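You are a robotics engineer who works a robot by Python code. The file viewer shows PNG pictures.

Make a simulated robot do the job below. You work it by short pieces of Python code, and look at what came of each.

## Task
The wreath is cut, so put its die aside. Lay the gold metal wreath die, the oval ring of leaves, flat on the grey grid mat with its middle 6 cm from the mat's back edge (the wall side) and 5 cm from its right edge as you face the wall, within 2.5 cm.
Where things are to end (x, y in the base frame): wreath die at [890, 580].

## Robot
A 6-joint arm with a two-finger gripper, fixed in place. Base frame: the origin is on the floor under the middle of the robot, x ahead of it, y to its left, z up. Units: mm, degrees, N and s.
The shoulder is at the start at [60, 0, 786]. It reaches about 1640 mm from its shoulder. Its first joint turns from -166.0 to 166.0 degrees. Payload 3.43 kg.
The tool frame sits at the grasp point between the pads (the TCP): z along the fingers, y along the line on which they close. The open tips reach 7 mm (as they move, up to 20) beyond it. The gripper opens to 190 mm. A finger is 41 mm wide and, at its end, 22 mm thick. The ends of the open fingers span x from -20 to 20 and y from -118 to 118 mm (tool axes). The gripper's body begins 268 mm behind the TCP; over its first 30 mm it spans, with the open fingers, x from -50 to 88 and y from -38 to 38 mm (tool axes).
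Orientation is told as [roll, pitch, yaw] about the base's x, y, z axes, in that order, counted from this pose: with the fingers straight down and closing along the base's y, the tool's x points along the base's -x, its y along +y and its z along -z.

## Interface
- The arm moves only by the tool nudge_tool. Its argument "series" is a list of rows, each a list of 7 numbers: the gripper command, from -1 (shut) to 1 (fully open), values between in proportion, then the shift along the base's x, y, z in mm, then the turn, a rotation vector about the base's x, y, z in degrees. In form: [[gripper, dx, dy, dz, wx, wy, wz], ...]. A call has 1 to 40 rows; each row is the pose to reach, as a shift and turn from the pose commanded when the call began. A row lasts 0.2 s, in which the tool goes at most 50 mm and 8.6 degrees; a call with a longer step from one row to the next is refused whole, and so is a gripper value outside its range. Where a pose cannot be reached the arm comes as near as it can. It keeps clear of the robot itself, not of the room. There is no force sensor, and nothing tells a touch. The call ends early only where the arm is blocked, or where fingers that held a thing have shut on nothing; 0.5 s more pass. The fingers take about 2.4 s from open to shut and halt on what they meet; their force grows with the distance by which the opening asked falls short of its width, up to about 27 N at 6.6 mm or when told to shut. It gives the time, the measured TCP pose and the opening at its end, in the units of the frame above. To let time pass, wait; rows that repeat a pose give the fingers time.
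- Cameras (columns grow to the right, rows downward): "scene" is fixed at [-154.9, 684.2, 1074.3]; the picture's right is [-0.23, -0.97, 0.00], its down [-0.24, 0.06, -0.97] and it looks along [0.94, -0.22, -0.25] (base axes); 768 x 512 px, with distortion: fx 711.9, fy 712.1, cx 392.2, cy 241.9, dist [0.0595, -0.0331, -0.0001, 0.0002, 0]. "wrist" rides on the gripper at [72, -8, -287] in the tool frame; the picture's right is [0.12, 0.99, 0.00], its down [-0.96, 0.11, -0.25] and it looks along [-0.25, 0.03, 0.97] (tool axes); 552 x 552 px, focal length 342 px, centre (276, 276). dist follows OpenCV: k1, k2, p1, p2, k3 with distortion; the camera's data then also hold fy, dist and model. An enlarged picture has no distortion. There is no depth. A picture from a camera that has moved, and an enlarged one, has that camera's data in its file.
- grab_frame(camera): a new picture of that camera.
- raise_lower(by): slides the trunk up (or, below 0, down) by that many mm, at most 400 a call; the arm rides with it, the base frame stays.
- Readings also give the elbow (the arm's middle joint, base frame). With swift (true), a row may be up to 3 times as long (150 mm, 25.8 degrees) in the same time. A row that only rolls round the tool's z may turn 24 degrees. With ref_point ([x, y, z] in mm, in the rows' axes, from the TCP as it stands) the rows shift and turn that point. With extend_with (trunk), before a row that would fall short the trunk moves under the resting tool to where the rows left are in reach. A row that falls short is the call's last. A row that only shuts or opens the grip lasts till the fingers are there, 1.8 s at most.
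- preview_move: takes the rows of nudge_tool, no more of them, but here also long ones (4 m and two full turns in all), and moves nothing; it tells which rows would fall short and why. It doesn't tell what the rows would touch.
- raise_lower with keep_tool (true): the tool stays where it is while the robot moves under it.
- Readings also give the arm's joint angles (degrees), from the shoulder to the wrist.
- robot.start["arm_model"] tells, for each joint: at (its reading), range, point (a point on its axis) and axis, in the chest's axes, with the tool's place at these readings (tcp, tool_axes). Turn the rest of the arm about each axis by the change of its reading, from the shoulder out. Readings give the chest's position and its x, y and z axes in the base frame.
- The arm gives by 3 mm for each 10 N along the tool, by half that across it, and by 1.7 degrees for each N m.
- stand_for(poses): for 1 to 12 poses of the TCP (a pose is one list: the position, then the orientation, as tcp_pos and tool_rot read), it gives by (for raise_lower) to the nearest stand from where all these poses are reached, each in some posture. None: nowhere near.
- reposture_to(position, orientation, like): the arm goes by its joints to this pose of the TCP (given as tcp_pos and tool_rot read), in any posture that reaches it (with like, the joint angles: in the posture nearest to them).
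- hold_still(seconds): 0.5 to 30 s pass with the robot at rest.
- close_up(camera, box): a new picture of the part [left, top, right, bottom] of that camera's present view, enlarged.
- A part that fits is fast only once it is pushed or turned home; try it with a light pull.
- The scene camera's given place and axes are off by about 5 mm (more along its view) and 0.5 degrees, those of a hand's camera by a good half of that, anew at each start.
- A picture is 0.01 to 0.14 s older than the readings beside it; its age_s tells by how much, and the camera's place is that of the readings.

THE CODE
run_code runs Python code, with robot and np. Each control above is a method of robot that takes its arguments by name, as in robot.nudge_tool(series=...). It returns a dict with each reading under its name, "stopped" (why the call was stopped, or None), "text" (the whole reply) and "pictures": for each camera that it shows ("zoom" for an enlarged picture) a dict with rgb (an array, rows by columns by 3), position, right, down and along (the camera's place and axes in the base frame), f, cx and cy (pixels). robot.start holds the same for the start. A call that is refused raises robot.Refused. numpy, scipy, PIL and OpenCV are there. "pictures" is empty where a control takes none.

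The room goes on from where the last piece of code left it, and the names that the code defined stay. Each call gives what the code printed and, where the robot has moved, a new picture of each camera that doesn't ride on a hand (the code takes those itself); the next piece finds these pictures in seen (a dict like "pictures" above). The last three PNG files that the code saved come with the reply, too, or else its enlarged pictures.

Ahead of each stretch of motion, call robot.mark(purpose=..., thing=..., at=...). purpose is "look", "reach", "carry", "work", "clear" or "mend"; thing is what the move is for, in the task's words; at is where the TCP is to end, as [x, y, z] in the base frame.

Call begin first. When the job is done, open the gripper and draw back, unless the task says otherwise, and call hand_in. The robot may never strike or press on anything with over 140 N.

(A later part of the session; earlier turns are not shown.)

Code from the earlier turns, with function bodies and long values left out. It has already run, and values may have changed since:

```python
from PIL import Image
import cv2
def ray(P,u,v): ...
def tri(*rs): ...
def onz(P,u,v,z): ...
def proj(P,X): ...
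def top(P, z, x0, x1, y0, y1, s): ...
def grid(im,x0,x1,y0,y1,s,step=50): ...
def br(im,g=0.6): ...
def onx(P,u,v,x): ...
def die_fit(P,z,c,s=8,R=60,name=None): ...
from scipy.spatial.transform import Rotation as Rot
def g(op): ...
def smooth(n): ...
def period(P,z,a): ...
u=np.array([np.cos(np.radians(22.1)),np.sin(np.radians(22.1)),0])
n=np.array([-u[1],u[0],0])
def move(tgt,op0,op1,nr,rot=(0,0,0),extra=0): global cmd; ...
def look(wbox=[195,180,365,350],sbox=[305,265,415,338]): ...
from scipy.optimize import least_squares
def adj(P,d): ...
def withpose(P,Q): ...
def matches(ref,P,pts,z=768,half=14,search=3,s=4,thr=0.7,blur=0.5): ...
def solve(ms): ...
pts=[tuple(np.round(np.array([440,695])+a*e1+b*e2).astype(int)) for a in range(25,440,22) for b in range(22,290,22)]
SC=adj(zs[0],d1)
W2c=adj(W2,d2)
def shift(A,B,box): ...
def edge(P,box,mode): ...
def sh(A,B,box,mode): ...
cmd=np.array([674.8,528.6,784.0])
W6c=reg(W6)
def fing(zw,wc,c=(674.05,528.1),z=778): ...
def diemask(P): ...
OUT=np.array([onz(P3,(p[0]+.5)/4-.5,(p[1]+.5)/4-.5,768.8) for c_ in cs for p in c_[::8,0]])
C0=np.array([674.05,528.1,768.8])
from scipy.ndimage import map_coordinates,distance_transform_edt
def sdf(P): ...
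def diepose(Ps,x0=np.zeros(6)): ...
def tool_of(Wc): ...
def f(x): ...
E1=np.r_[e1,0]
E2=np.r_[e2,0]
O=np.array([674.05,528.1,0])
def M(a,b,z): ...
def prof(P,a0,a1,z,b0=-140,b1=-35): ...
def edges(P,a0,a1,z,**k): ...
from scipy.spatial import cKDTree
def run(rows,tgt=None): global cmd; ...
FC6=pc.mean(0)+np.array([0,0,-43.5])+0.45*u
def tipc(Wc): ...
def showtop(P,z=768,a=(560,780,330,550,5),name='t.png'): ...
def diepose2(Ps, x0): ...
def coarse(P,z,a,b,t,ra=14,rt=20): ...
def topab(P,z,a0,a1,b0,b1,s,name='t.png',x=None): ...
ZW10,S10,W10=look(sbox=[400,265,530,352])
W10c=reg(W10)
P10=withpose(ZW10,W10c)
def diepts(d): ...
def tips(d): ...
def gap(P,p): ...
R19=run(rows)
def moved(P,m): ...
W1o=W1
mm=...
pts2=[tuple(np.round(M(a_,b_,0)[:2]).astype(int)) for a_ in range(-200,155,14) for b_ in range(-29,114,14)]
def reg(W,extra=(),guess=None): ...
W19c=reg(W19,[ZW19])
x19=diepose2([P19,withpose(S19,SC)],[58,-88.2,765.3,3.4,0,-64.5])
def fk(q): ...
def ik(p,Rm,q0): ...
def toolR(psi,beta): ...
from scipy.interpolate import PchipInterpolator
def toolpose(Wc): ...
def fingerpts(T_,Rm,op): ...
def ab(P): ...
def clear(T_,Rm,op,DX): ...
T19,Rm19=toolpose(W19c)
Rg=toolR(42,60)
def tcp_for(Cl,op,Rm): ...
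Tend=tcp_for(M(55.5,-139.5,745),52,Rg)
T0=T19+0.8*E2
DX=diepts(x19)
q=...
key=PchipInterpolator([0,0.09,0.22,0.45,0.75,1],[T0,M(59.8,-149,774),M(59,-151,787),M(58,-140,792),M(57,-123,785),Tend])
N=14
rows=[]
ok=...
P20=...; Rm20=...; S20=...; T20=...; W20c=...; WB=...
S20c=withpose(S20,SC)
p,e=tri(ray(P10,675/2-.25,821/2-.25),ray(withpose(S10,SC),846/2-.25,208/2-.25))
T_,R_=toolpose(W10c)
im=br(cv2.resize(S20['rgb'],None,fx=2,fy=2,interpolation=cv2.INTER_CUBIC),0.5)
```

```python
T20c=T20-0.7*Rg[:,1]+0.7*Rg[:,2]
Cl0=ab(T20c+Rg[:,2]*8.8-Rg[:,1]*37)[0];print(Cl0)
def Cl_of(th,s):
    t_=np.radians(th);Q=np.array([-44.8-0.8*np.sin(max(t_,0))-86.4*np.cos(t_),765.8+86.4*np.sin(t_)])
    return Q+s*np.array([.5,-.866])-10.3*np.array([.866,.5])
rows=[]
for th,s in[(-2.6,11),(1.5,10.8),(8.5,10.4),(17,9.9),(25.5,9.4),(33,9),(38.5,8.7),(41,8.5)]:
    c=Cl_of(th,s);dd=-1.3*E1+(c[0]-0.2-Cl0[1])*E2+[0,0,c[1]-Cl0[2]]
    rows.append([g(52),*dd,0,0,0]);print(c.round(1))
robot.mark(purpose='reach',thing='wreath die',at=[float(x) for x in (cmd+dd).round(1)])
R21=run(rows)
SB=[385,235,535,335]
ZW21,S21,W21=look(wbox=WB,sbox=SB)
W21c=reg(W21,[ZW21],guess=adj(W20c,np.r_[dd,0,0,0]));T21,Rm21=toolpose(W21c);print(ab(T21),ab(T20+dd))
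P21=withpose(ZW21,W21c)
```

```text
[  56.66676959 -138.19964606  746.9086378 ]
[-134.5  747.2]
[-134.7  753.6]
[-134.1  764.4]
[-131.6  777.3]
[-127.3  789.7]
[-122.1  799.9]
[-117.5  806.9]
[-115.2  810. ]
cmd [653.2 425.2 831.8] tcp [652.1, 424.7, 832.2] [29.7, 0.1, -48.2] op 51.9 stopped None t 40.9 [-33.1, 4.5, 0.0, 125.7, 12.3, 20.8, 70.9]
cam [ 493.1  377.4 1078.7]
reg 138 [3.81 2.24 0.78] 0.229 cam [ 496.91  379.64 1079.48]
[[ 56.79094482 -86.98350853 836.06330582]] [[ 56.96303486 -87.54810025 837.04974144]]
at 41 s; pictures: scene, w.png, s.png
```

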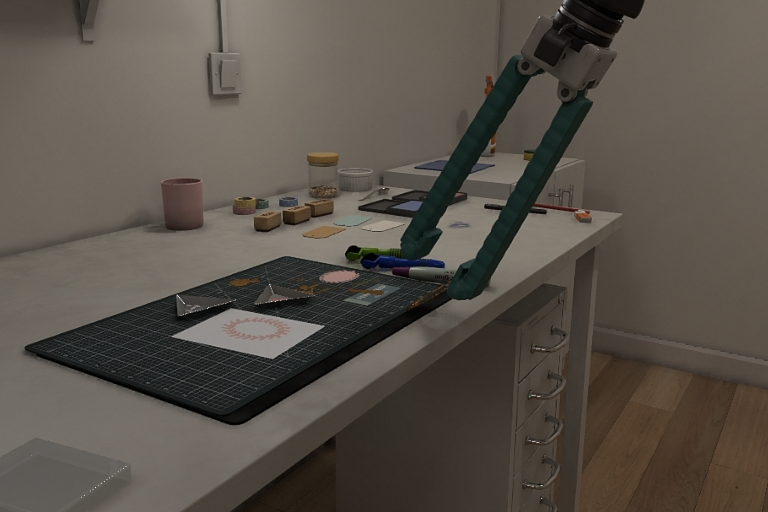

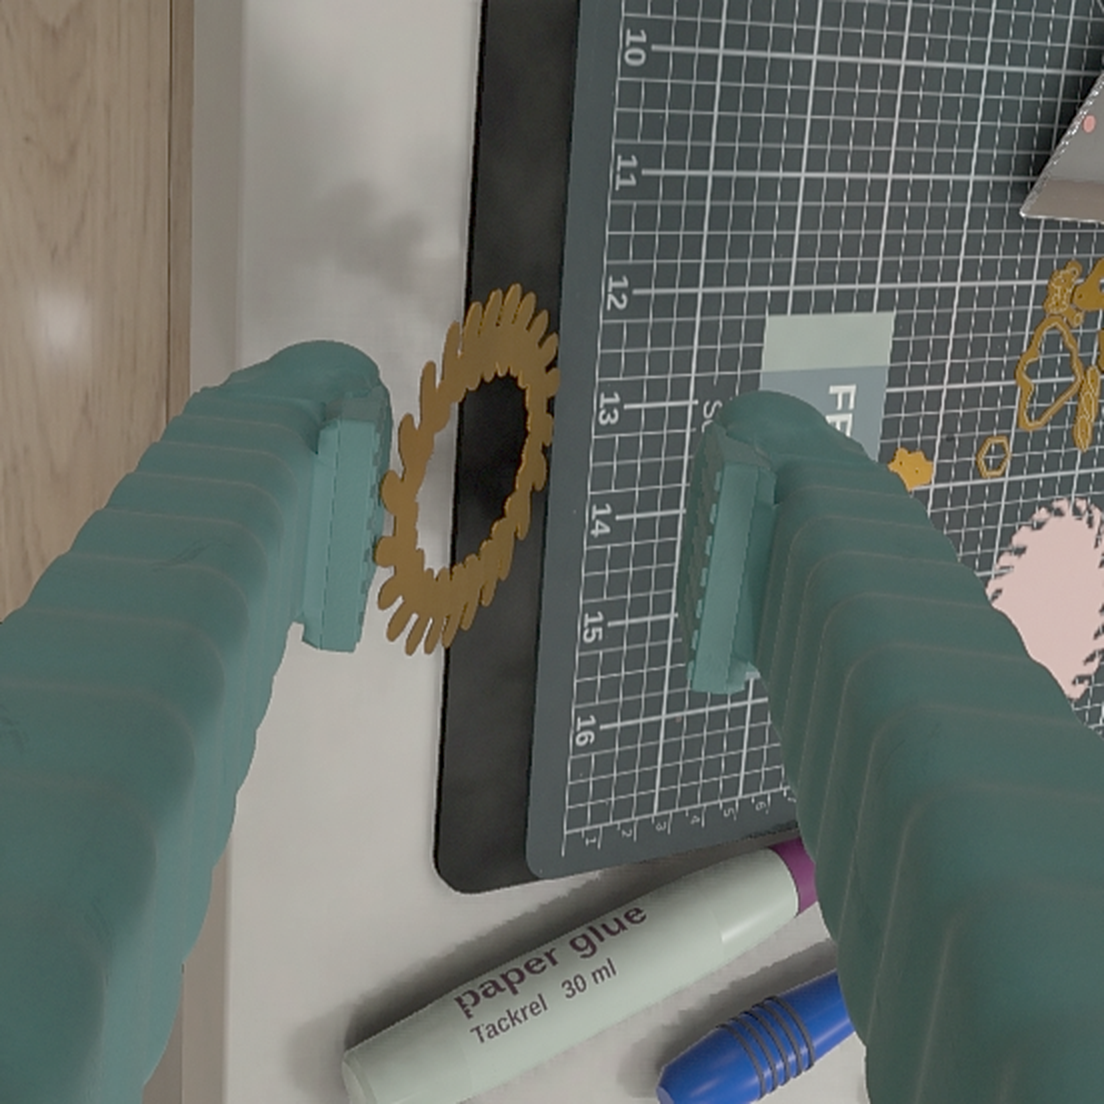

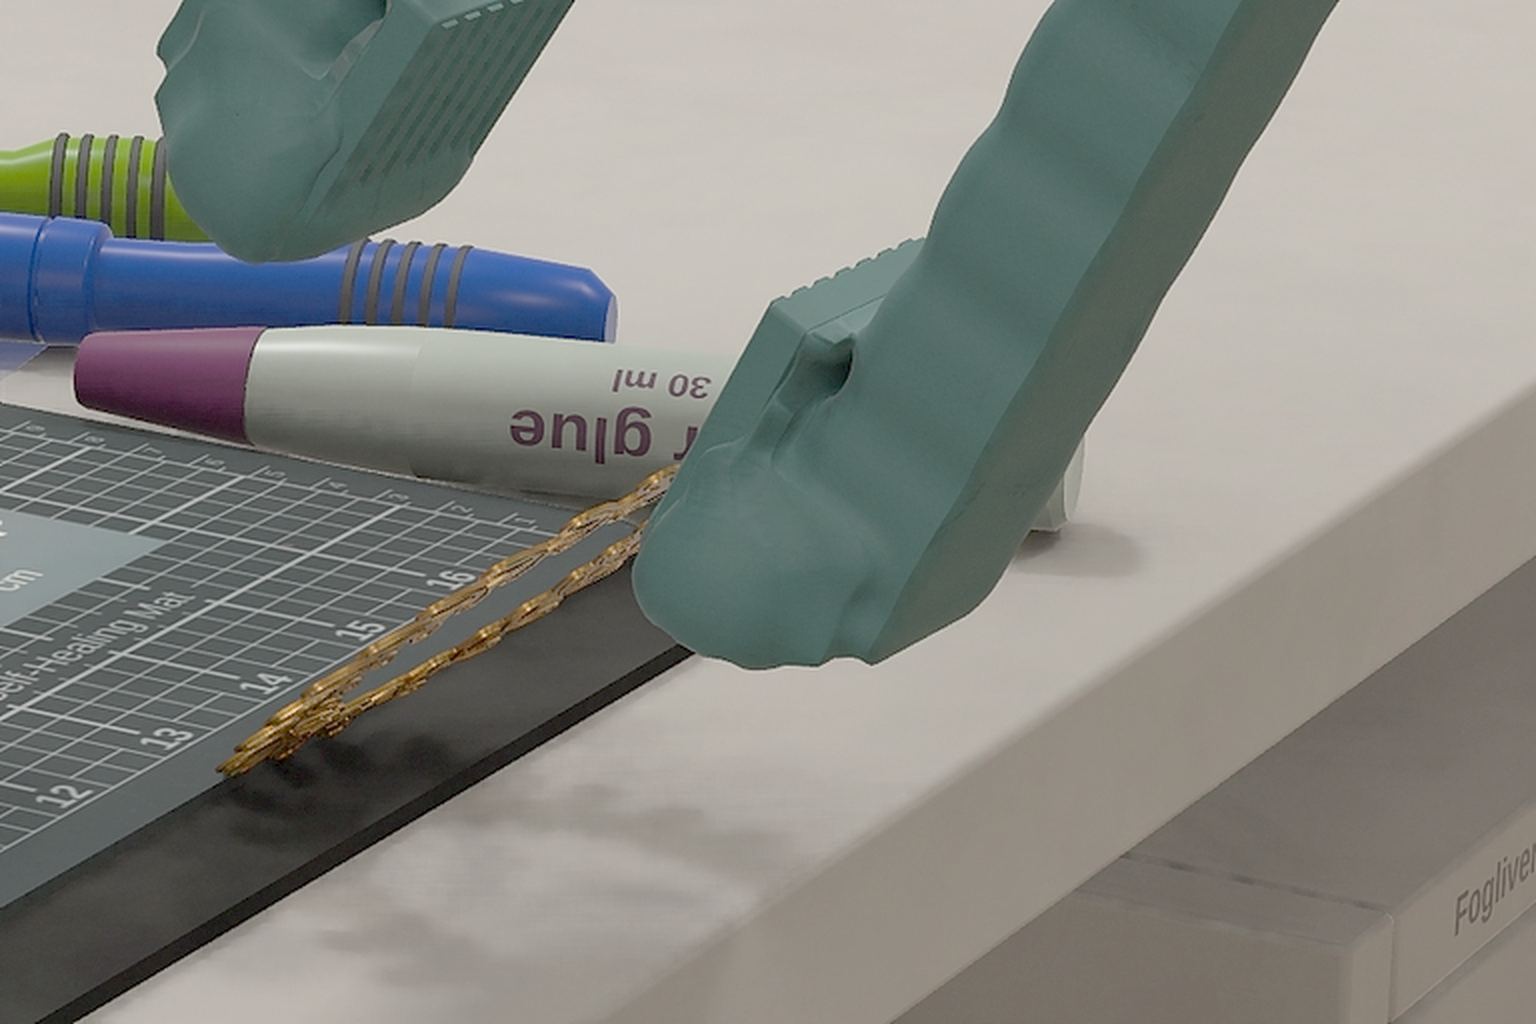

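```python
R22=run([[-1,0,0,0,0,0,0]])
SB=[375,235,525,335]
ZW22,S22,W22=look(wbox=[205,195,355,345],sbox=SB)
W22c=reg(W22,[ZW22],guess=W21c);T22,Rm22=toolpose(W22c);print(ab(T22))
P22=withpose(ZW22,W22c)
```

```text
cmd [653.2 425.2 831.8] tcp [652.1, 425.3, 832.8] [29.8, 0.1, -48.2] op 0.5 stopped None t 42.1 [-33.2, 4.5, 0.0, 125.8, 12.3, 20.6, 70.9]
cam [ 492.7  378.2 1076.8]
reg 103 [4.49 1.37 2.22] 0.229 cam [ 497.19  379.57 1079.02]
[[ 56.7585838  -86.80365142 835.53561868]]
at 42 s; pictures: scene, w.png, s.png
```

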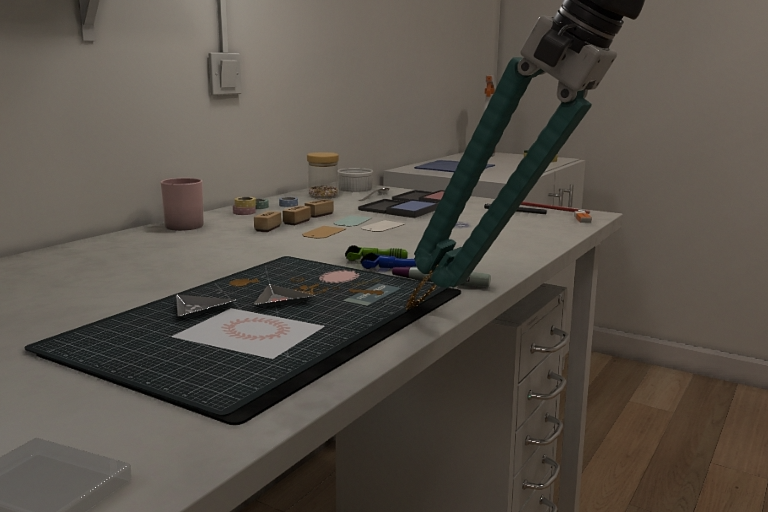

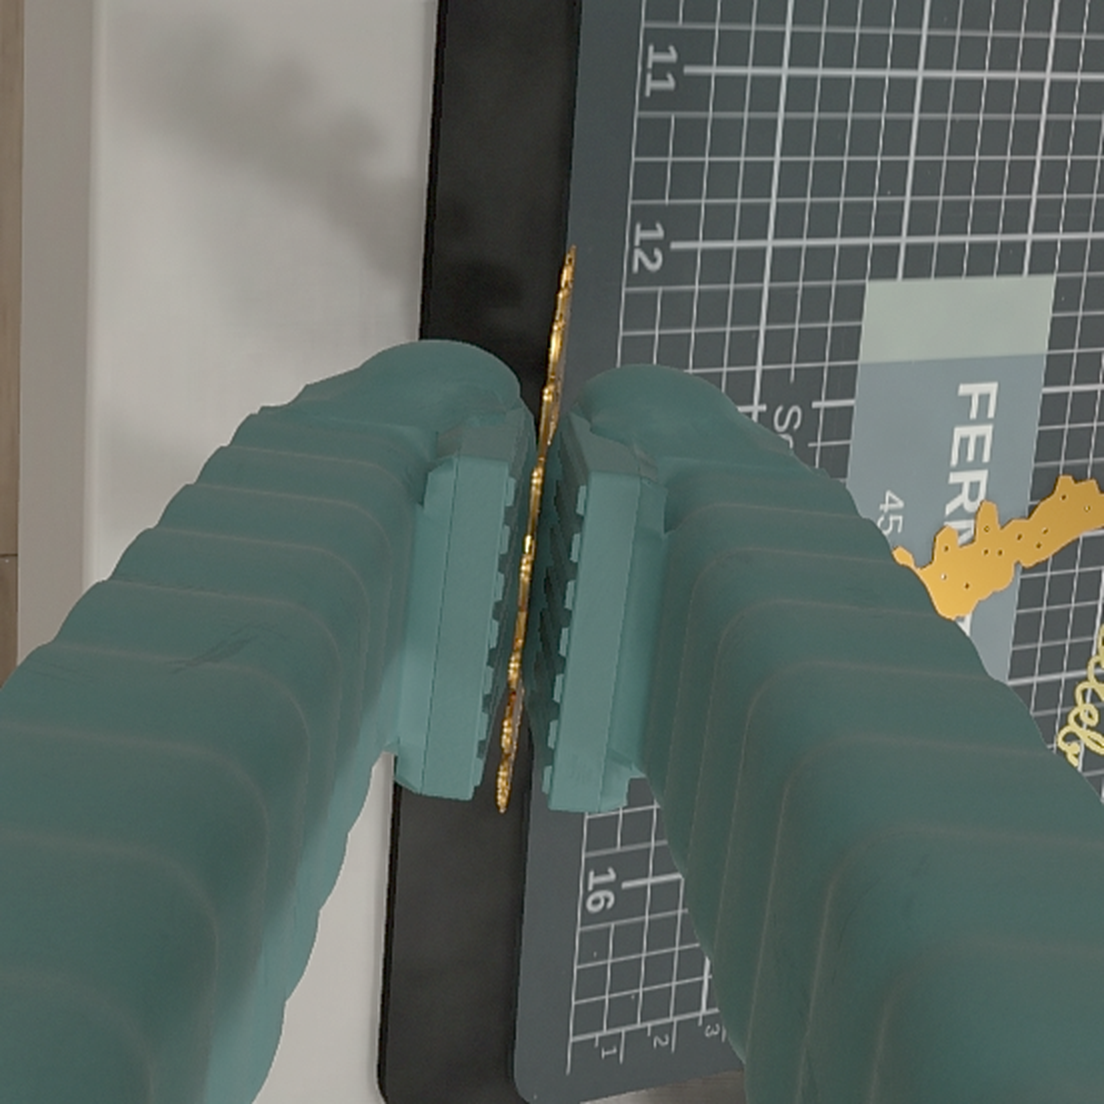

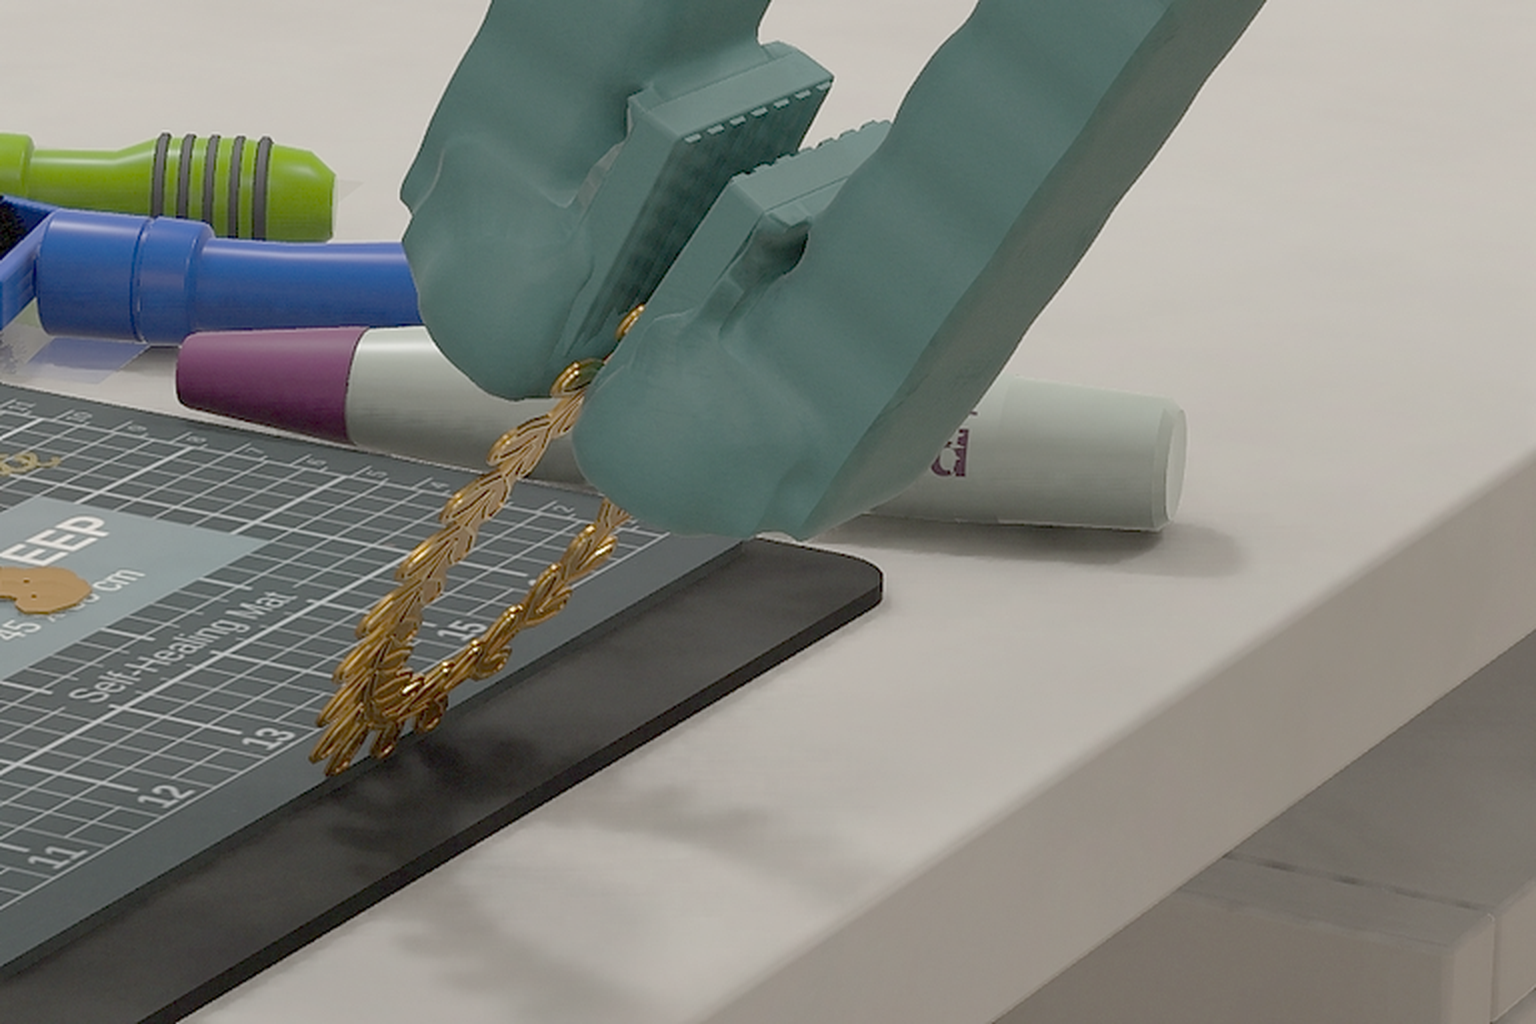

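```python
um=Rot.from_rotvec([0,0,np.radians(2.1)]).apply(u);nm_=Rot.from_rotvec([0,0,np.radians(2.1)]).apply(n)
LOC=np.c_[-(OUT-C0)@um,np.zeros(len(OUT)),(OUT-C0)@nm_]   # tool axes: x = -minor, z = major
def held(Ps,T_,Rm,x0):
    D=[sdf(P) for P in Ps]
    def f(d):
        L=Rot.from_euler('yx',[d[3],d[4]],degrees=True).apply(LOC)+d[:3];o=[]
        for P,Dm in zip(Ps,D):
            vs=[]
            for dy in(0.4,-0.4):
                uv=(proj(P,T_+(L+[0,dy,0])@Rm.T)+.5)*3-.5;vs.append(map_coordinates(Dm,[uv[:,1],uv[:,0]],order=1,mode='nearest',output=float))
            o.append(np.maximum(*vs))
        return np.concatenate(o)
    best=None
    for dx,dz,dr in[(0,0,0),(2,0,0),(-2,0,0),(0,2,0),(0,-2,0),(0,0,4),(0,0,-4)]:
        x=np.array(x0,float)+[dx,0,dz,dr,0]
        for fs in(2,0.7):
            xb=x.copy();r=least_squares(lambda y:f(y-10+xb),np.full(5,10.),loss='cauchy',f_scale=fs,diff_step=2e-3);x=r.x-10+xb
        sc=(abs(r.fun)<0.7).mean()
        if best is None or sc>best[0]:best=(sc,x)
    print('held',best[1].round(1),round(best[0],2));return best[1]
h22=held([P22,withpose(S22,SC)],T22,Rm22,[1,-0.7,38,7,0])
L=Rot.from_euler('yx',[h22[3],h22[4]],degrees=True).apply(LOC)+h22[:3]
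print('lowest',ab(T22+L@Rm22.T)[(L@Rm22.T)[:,2].argmin()],'depth',9-L[:,2].min())
Rp=toolR(38,50);hp_=np.array([np.cos(np.radians(38)),np.sin(np.radians(38)),0])
goal=np.array([894.5,584,768.])
H1=goal+43.2*hp_-h22[0]*Rp[:,0]
zf=h22[2]+43.2
Tp=H1-zf*Rp[:,2]-h22[1]*Rp[:,1]
print(Tp,Tp-T22)
d=Tp+[0,0,8]-T22;rvp=np.degrees(Rot.from_matrix(Rp@Rg.T).as_rotvec())
N=13;rows=[]
for i in range(1,N+1):
    t_=i/N;tt=np.clip((t_-0.07)/0.88,0,1);s=tt*tt*(3-2*tt)
    lift=42*np.sin(np.pi*t_)**1.3
    rows.append([-1,*(d*s+[0,0,lift]),*(rvp*s)])
    Rm=Rot.from_rotvec(np.radians(rvp*s)).as_matrix()@Rm22
    print(ab(T22+rows[-1][1:4]+zf*Rm[:,2])[0].round(0))
carry=[[float(x) for x in q] for q in rows]
print(robot.preview_move(series=carry)['text'])
```

```text
held [-0.7  0.7 39.2 10.7 -1.7] 0.41
lowest [ 55.72650481 -43.87591695 763.98769104] depth 13.438397363215792
[885.91781959 578.22459654 830.71408768] [232.61654878 151.74103701  -4.821531  ]
[ 59. -46. 770.]
[ 60. -39. 780.]
[ 64. -21. 789.]
[ 70.   5. 798.]
[ 77.  37. 805.]
[ 85.  72. 810.]
[ 93. 109. 811.]
[101. 145. 810.]
[109. 178. 805.]
[115. 206. 798.]
[119. 226. 790.]
[121. 236. 782.]
[122. 237. 775.]
every row is in reach
at 42 s; pictures: scene
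```

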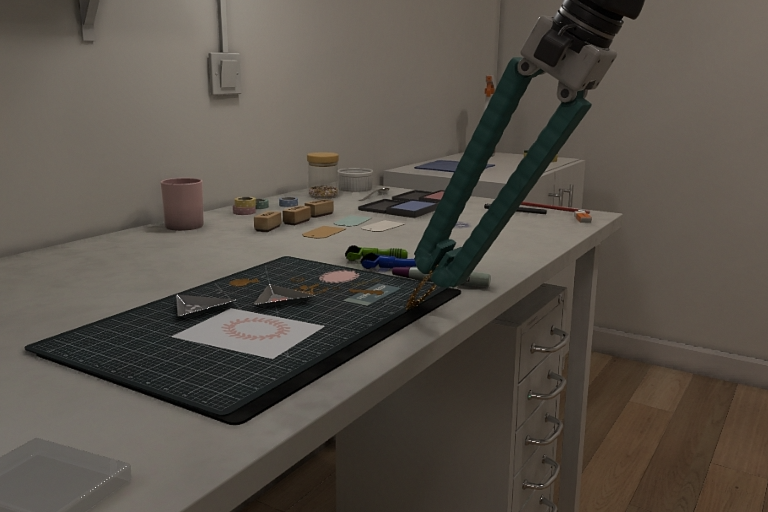

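```python
robot.mark(purpose='carry',thing='wreath die',at=[float(x) for x in (cmd+Tp-T22).round(1)])
R23=run(carry)
SB=[250,195,400,295]
ZW23,S23,W23=look(wbox=WB,sbox=SB)
pts_front=pts2
pts2=[tuple(np.round(M(a_,b_,0)[:2]).astype(int)) for a_ in range(-150,158,13) for b_ in range(0,245,13)]
Rr=Rot.from_rotvec(np.radians(rvp));gs=dict(W22c);gs['position']=T22+d+Rr.apply(W22c['position']-T22)
for k in('right','down','along'):gs[k]=Rr.apply(W22c[k])
W23c=reg(W23,[ZW23],guess=gs);T23,Rm23=toolpose(W23c);print(T23,Tp+[0,0,8])
P23=withpose(ZW23,W23c)
h23=held([P23,withpose(S23,SC)],T23,Rm23,h22)
L=Rot.from_euler('yx',[h23[3],h23[4]],degrees=True).apply(LOC)+h23[:3];Wd=T23+L@Rm23.T
print('lowest',Wd[Wd[:,2].argmin()],'centre',T23+Rm23@h23[:3])
```

```text
cmd [885.8 576.9 835. ] tcp [794.2, 518.1, 874.5] [35.7, 0.0, -50.2] op 0.0 stopped stopped in row 8: the held thing left the tool; the commanded pose is now the measured one t 44.1 [-33.5, 13.3, 0.0, 111.4, 10.8, 20.1, 74.7]
cam [ 613.   461.8 1103.9]
Traceback (most recent call last):
  File "code47", line 9, in <module>
    W23c=reg(W23,[ZW23],guess=gs);T23,Rm23=toolpose(W23c);print(T23,Tp+[0,0,8])
  File "code40", line 7, in reg
    d,e=solve(best[0]);Wc=adj(best[1],d)
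        ~~~~~^^^^^^^^^
  File "code12", line 29, in solve
    r=least_squares(f,np.zeros(6),loss='soft_l1',f_scale=0.2)
  File "code12", line 28, in f
    def f(d): return np.concatenate([(proj(adj(P,d),X)[0]-uv)*700/P['f'] for X,uv,P in ms])
                     ~~~~~~~~~~~~~~^^^^^^^^^^^^^^^^^^^^^^^^^^^^^^^^^^^^^^^^^^^^^^^^^^^^^^^^
ValueError: need at least one array to concatenate
at 44 s; pictures: scene, w.png, s.png
```

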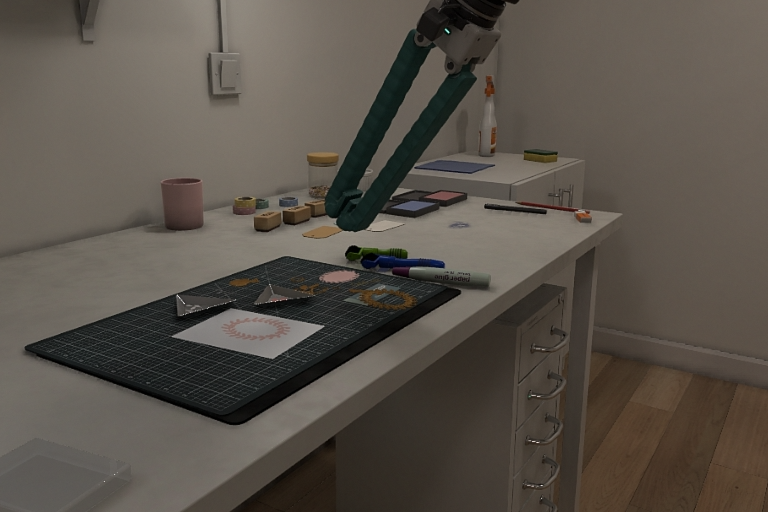

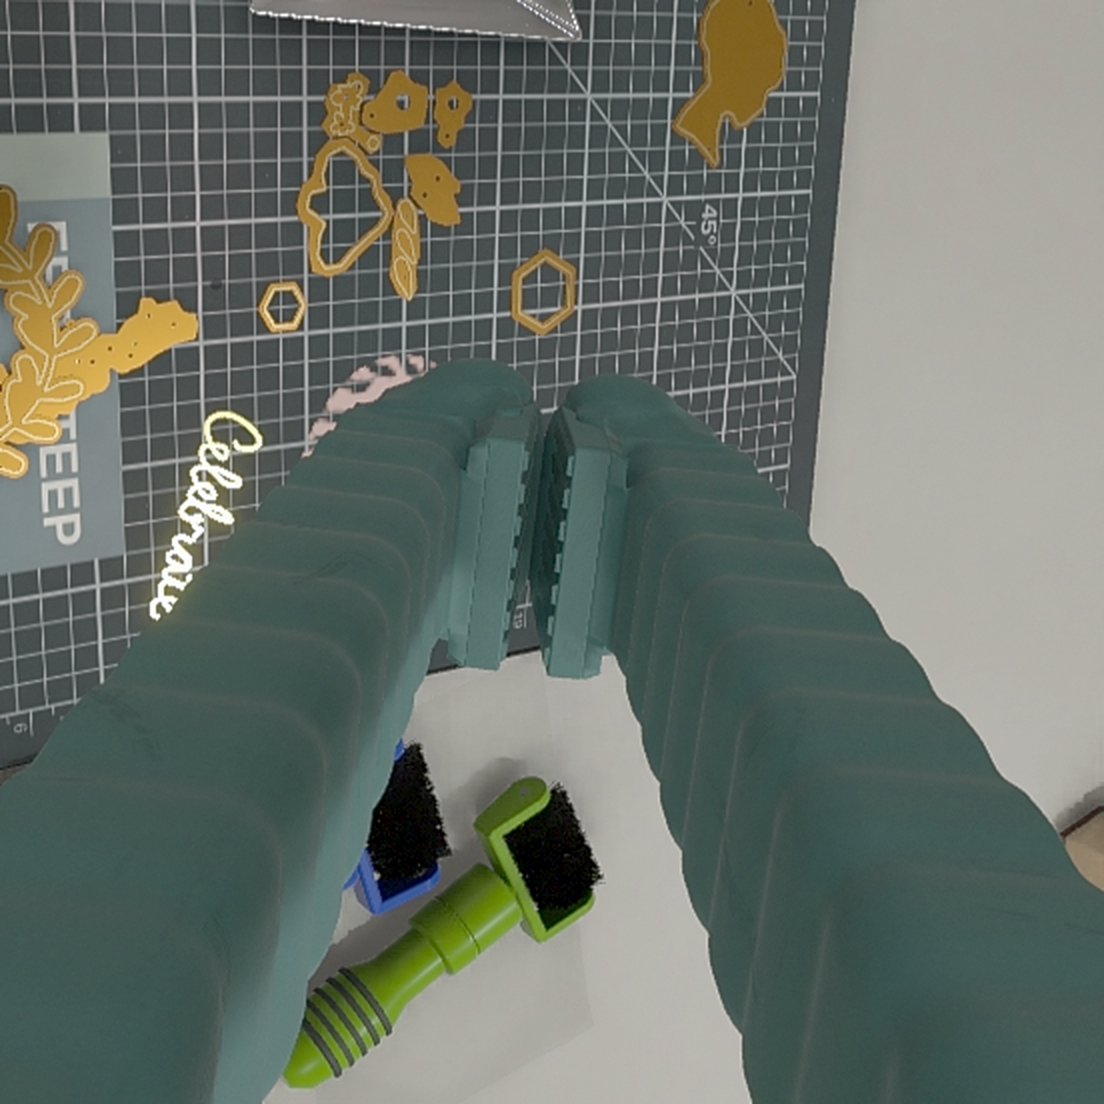

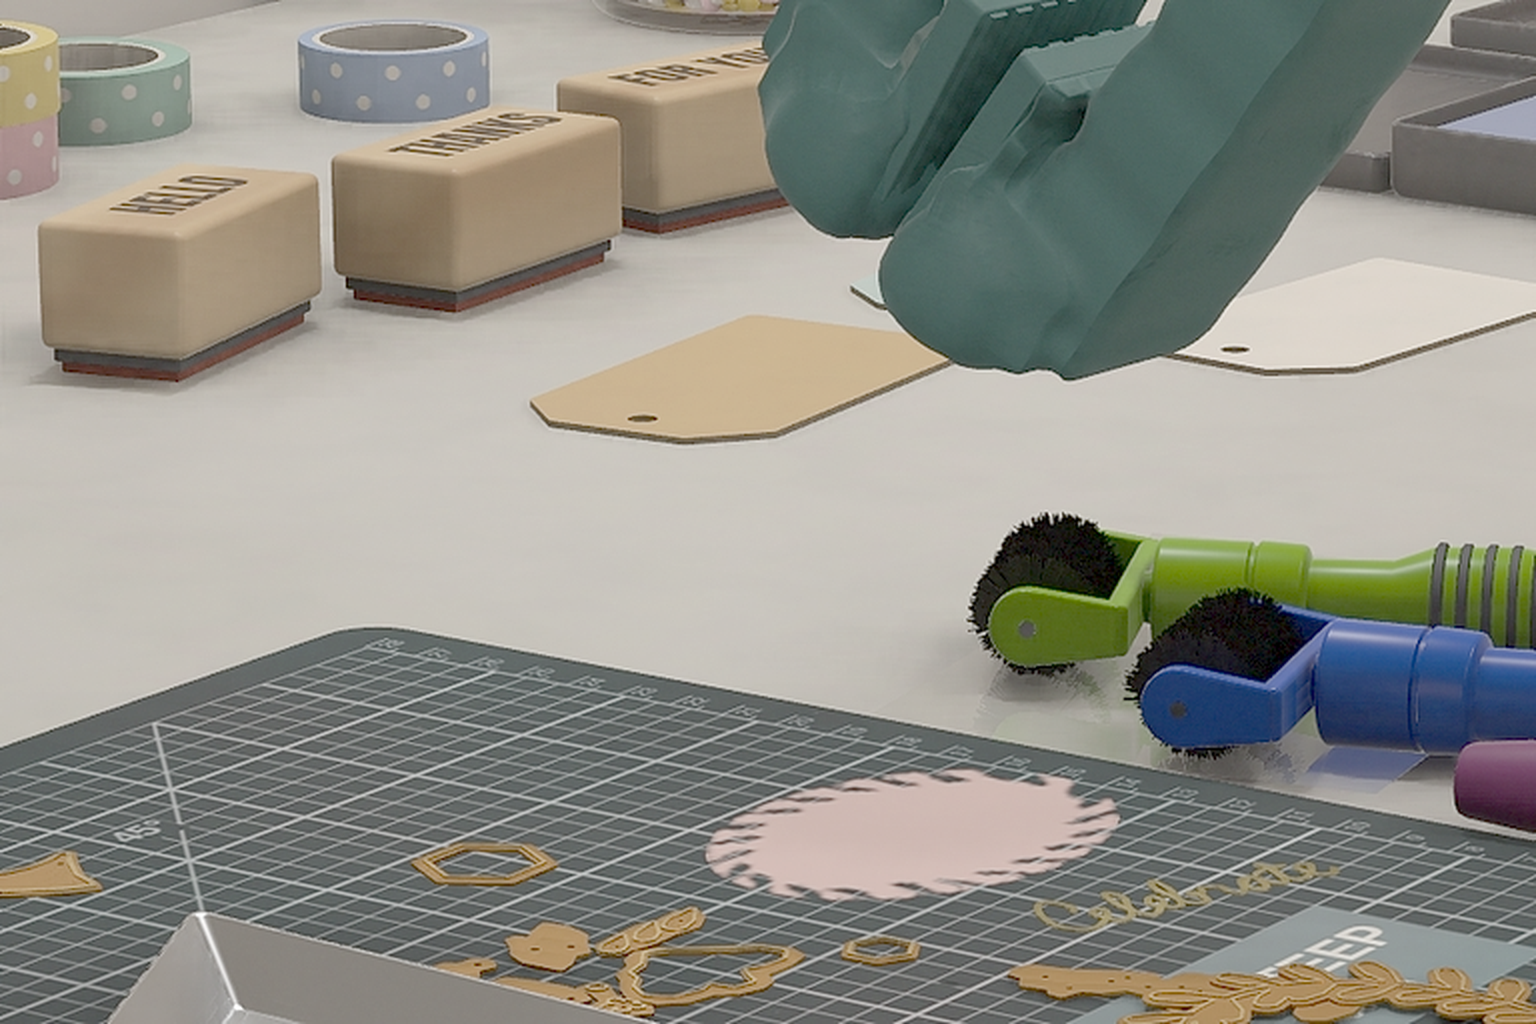

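```python
A=robot.close_up(camera='wrist',box=[246,242,310,306])['pictures']['zoom']
Image.fromarray(br(A['rgb'],0.5)).resize((1104,1104),Image.LANCZOS).save('g.png')
S23=withpose(robot.close_up(camera='scene',box=[338,268,438,335])['pictures']['zoom'],SC)
Image.fromarray(br(S23['rgb'],0.55)).resize((1536,1024),Image.LANCZOS).save('s.png')
ZW23b=robot.close_up(camera='wrist',box=[70,160,230,320])['pictures']['zoom']
pts2=[tuple(np.round(M(a_,b_,0)[:2]).astype(int)) for a_ in range(-180,158,14) for b_ in range(-29,245,14)]
W23c=reg(W23,[ZW23],guess=adj(W23,np.array([3.5,2,2,-.3,.33,0])));T23,Rm23=toolpose(W23c);print(T23)
P23=withpose(ZW23b,W23c)
topab(P23,769,0,150,-75,75,7)
```

```text
reg 187 [ 1.52  0.51 -0.43] 0.241 cam [ 614.52  462.31 1103.47]
[792.73874088 519.82296537 878.0828657 ]
at 44 s; pictures: g.png, s.png, t.png
```

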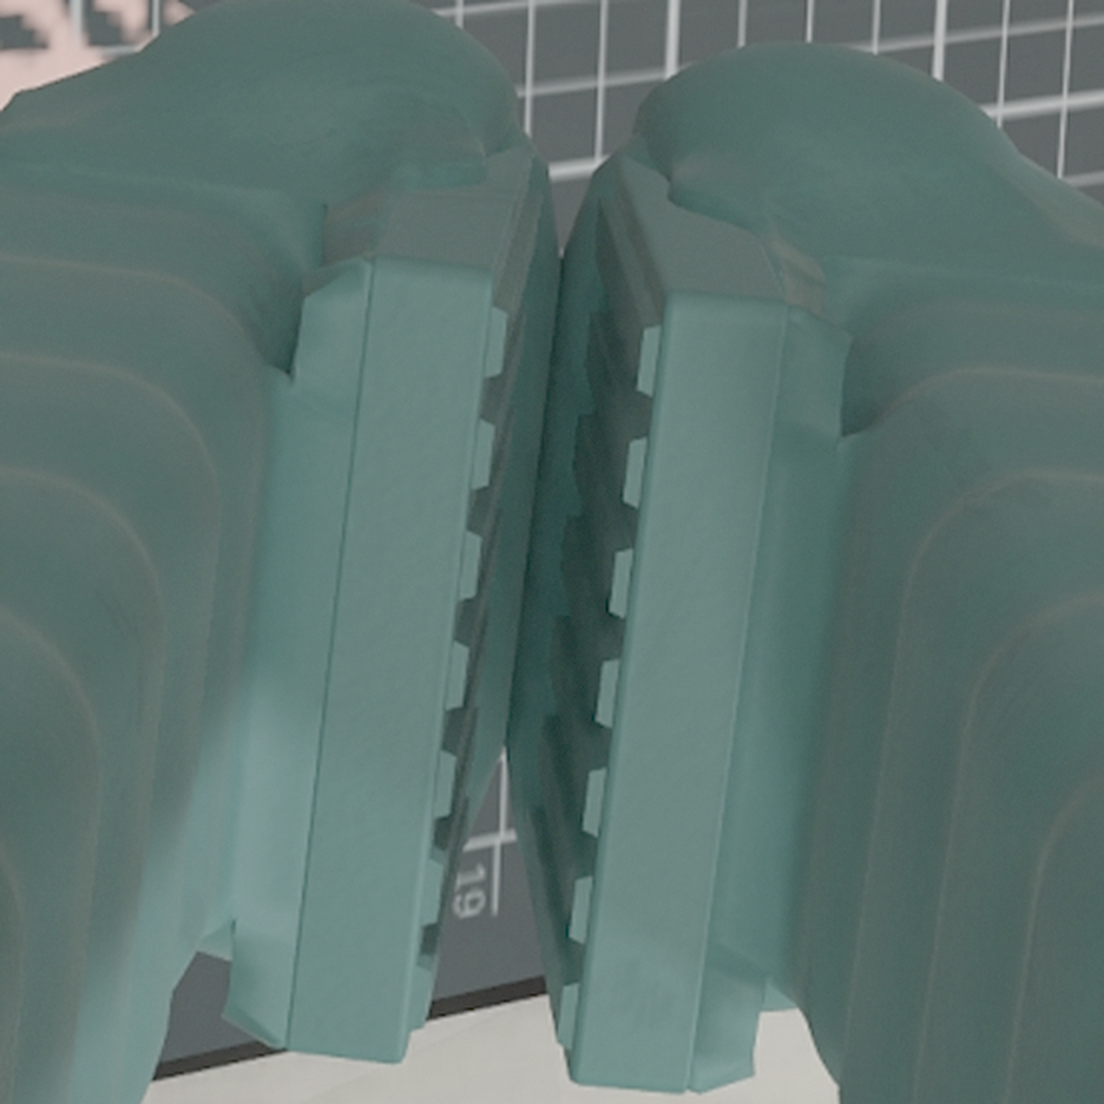

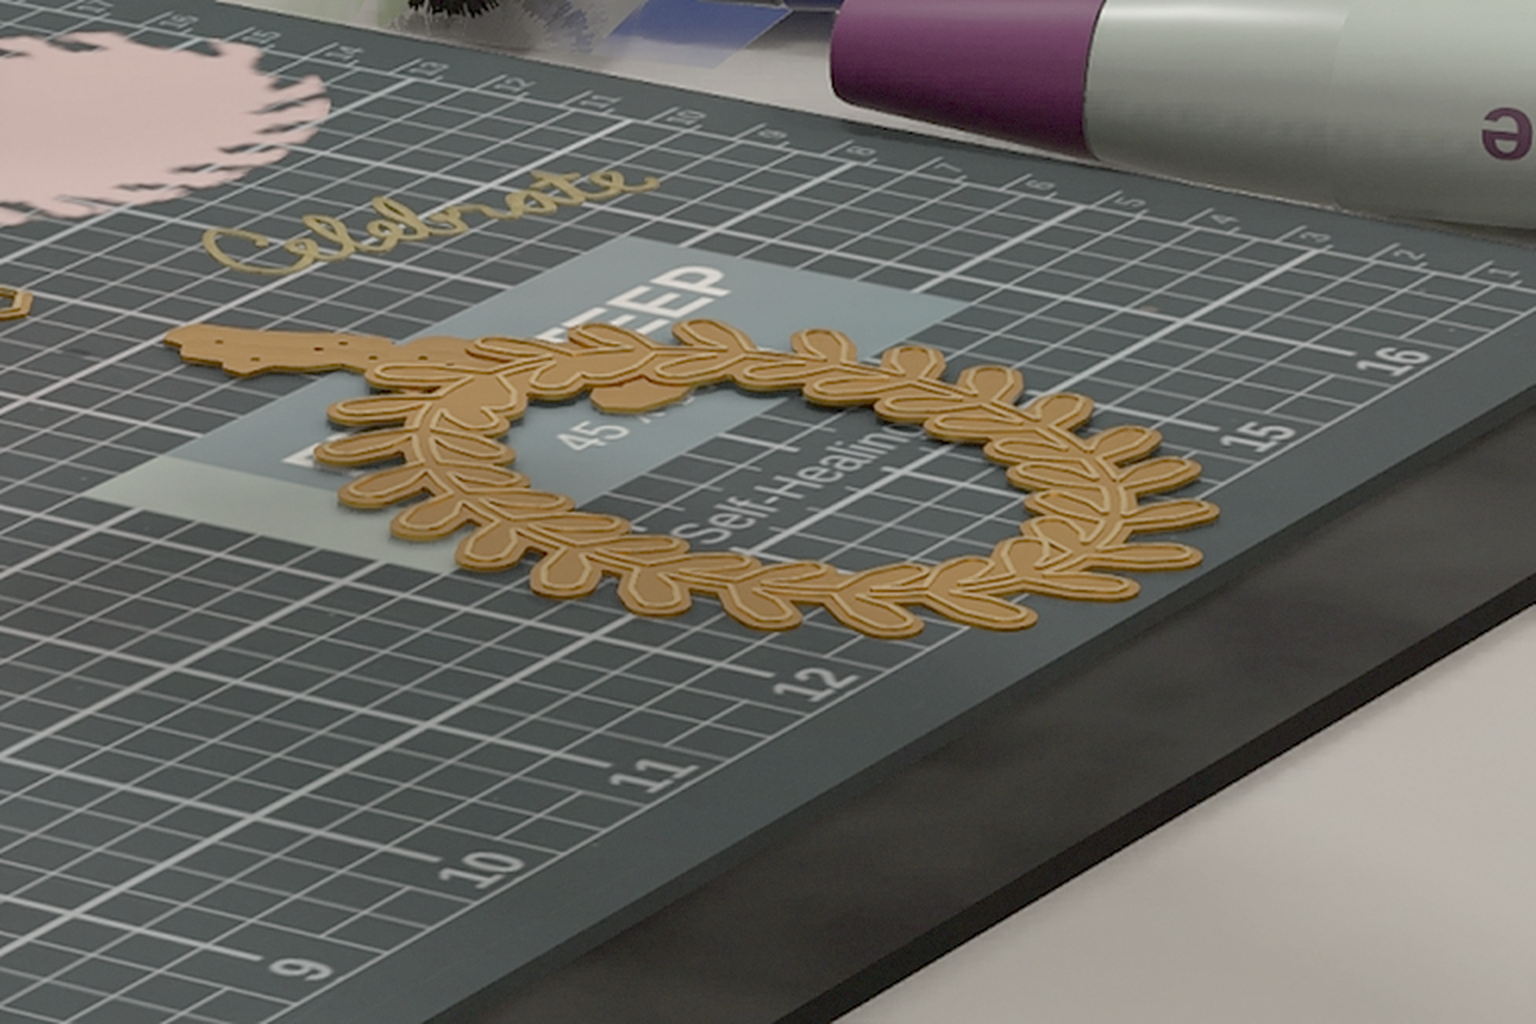

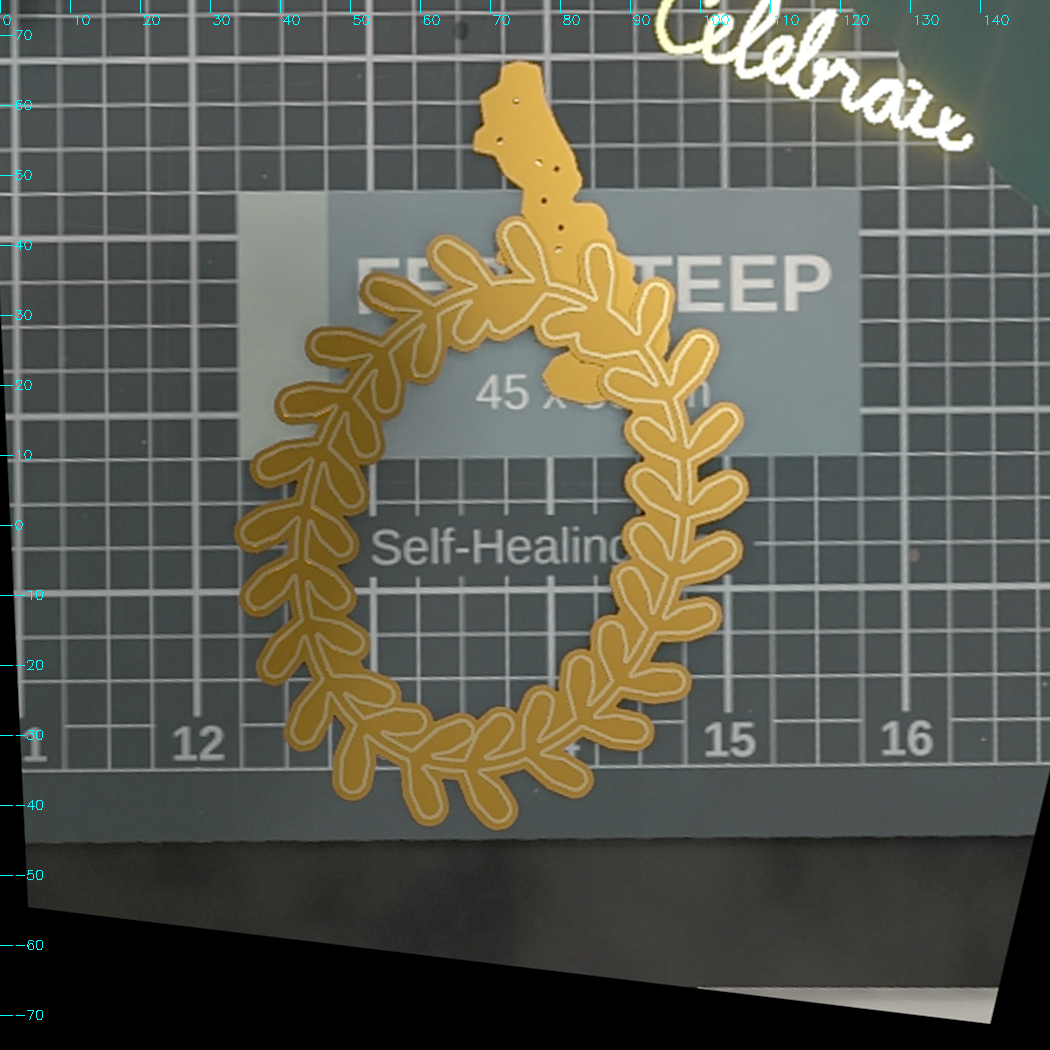

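```python
def matshift(mm):
    zs2=[withpose(robot.close_up(camera='scene',box=b)['pictures']['zoom'],SC) for b in ([20,290,220,423],[130,290,330,423],[130,240,310,360],[260,245,440,365])]
    for it in range(2):
        ref=moved(W1o,mm)
        ms=sum([matches(ref,q,pts) for q in zs2],[])
        Xa=np.array([m_[0] for m_ in ms],float);Xb=np.array([onz(m_[2],*m_[1],768) for m_ in ms])
        r=least_squares(lambda m:(Rot.from_rotvec([0,0,np.radians(m[2])]).apply(Xa-O)+O+m[0]*E1+m[1]*E2-Xb)[:,:2].ravel(),np.zeros(3),loss='soft_l1',f_scale=0.2)
        mm=mm+r.x
    print('mat',len(ms),mm.round(2));return mm
mm2=matshift(mm)
OUT_old=OUT.copy()
# mirrored outline: turned over about its minor axis
D_=OUT_old-C0;OUT=C0+D_-2*np.outer(D_@nm_,nm_)
for t0 in(-85,95):
    c=coarse(P23,769,70,0.5,t0,3,15);print(c)
    print(diepose2([P23,S23],[c[1],c[2],769,0.7,0,c[3]]))
print(R22['text']);print(R23['text'])
Image.fromarray(br(S22['rgb'][100:420,130:420],0.5)).resize((1160,1280),Image.LANCZOS).save('q.png')
Image.fromarray(br(ZW22['rgb'][170:420,200:330],0.5)).resize((650,1250),Image.LANCZOS).save('g.png')
```

```text
mat 171 [1.24 2.62 0.44]
(np.float32(0.7591702), np.float64(70.0), np.float64(0.5), np.float64(-86.5))
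die a b z, tilt a b, turn [ 70.16   0.61 768.87   0.33  -0.21 -86.31] fit 0.6
[ 70.15731653   0.61312255 768.87240907   0.33370781  -0.20633309
 -86.31447331]
(np.float32(2.3468661), np.float64(70.0), np.float64(-1.5), np.float64(86.0))
die a b z, tilt a b, turn [ 69.99  -1.04 768.96   0.37   0.34  86.47] fit 0.23
[ 69.99386196  -1.04237433 768.96017771   0.37262195   0.34491655
  86.47001588]
time: 42.1
tcp_pos: [652.1, 425.3, 832.8]
tool_rot: [29.8, 0.1, -48.2]
opening: 0.5
joint angles: [-33.2, 4.5, 0.0, 125.8, 12.3, 20.6, 70.9]
elbow: [147.7, 56.5, 1490.0]
joints allow a turn about the tool's z of: [100.0, -240.0]
trunk travel left (down, up): [-161.0, 79.0]
chest position: [0.1, 0.2, 786.6]
chest axes: [[1.0, 0.0, 0.0], [0.0, 1.0, -0.0002], [0.0, 0.0002, 1.0]]
time: 44.1
tcp_pos: [794.2, 518.1, 874.5]
tool_rot: [35.7, 0.0, -50.2]
opening: 0.0
joint angles: [-33.5, 13.3, 0.0, 111.4, 10.8, 20.1, 74.7]
elbow: [232.0, 114.5, 1465.2]
joints allow a turn about the tool's z of: [100.0, -250.0]
trunk travel left (down, up): [-161.0, 79.0]
chest position: [0.0, 0.1, 786.6]
chest axes: [[1.0, 0.0, 0.0], [0.0, 1.0, -0.0001], [0.0, 0.0001, 1.0]]
stopped in row 8: the held thing left the tool; the commanded pose is now the measured one
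at 44 s; pictures: q.png, g.png
```

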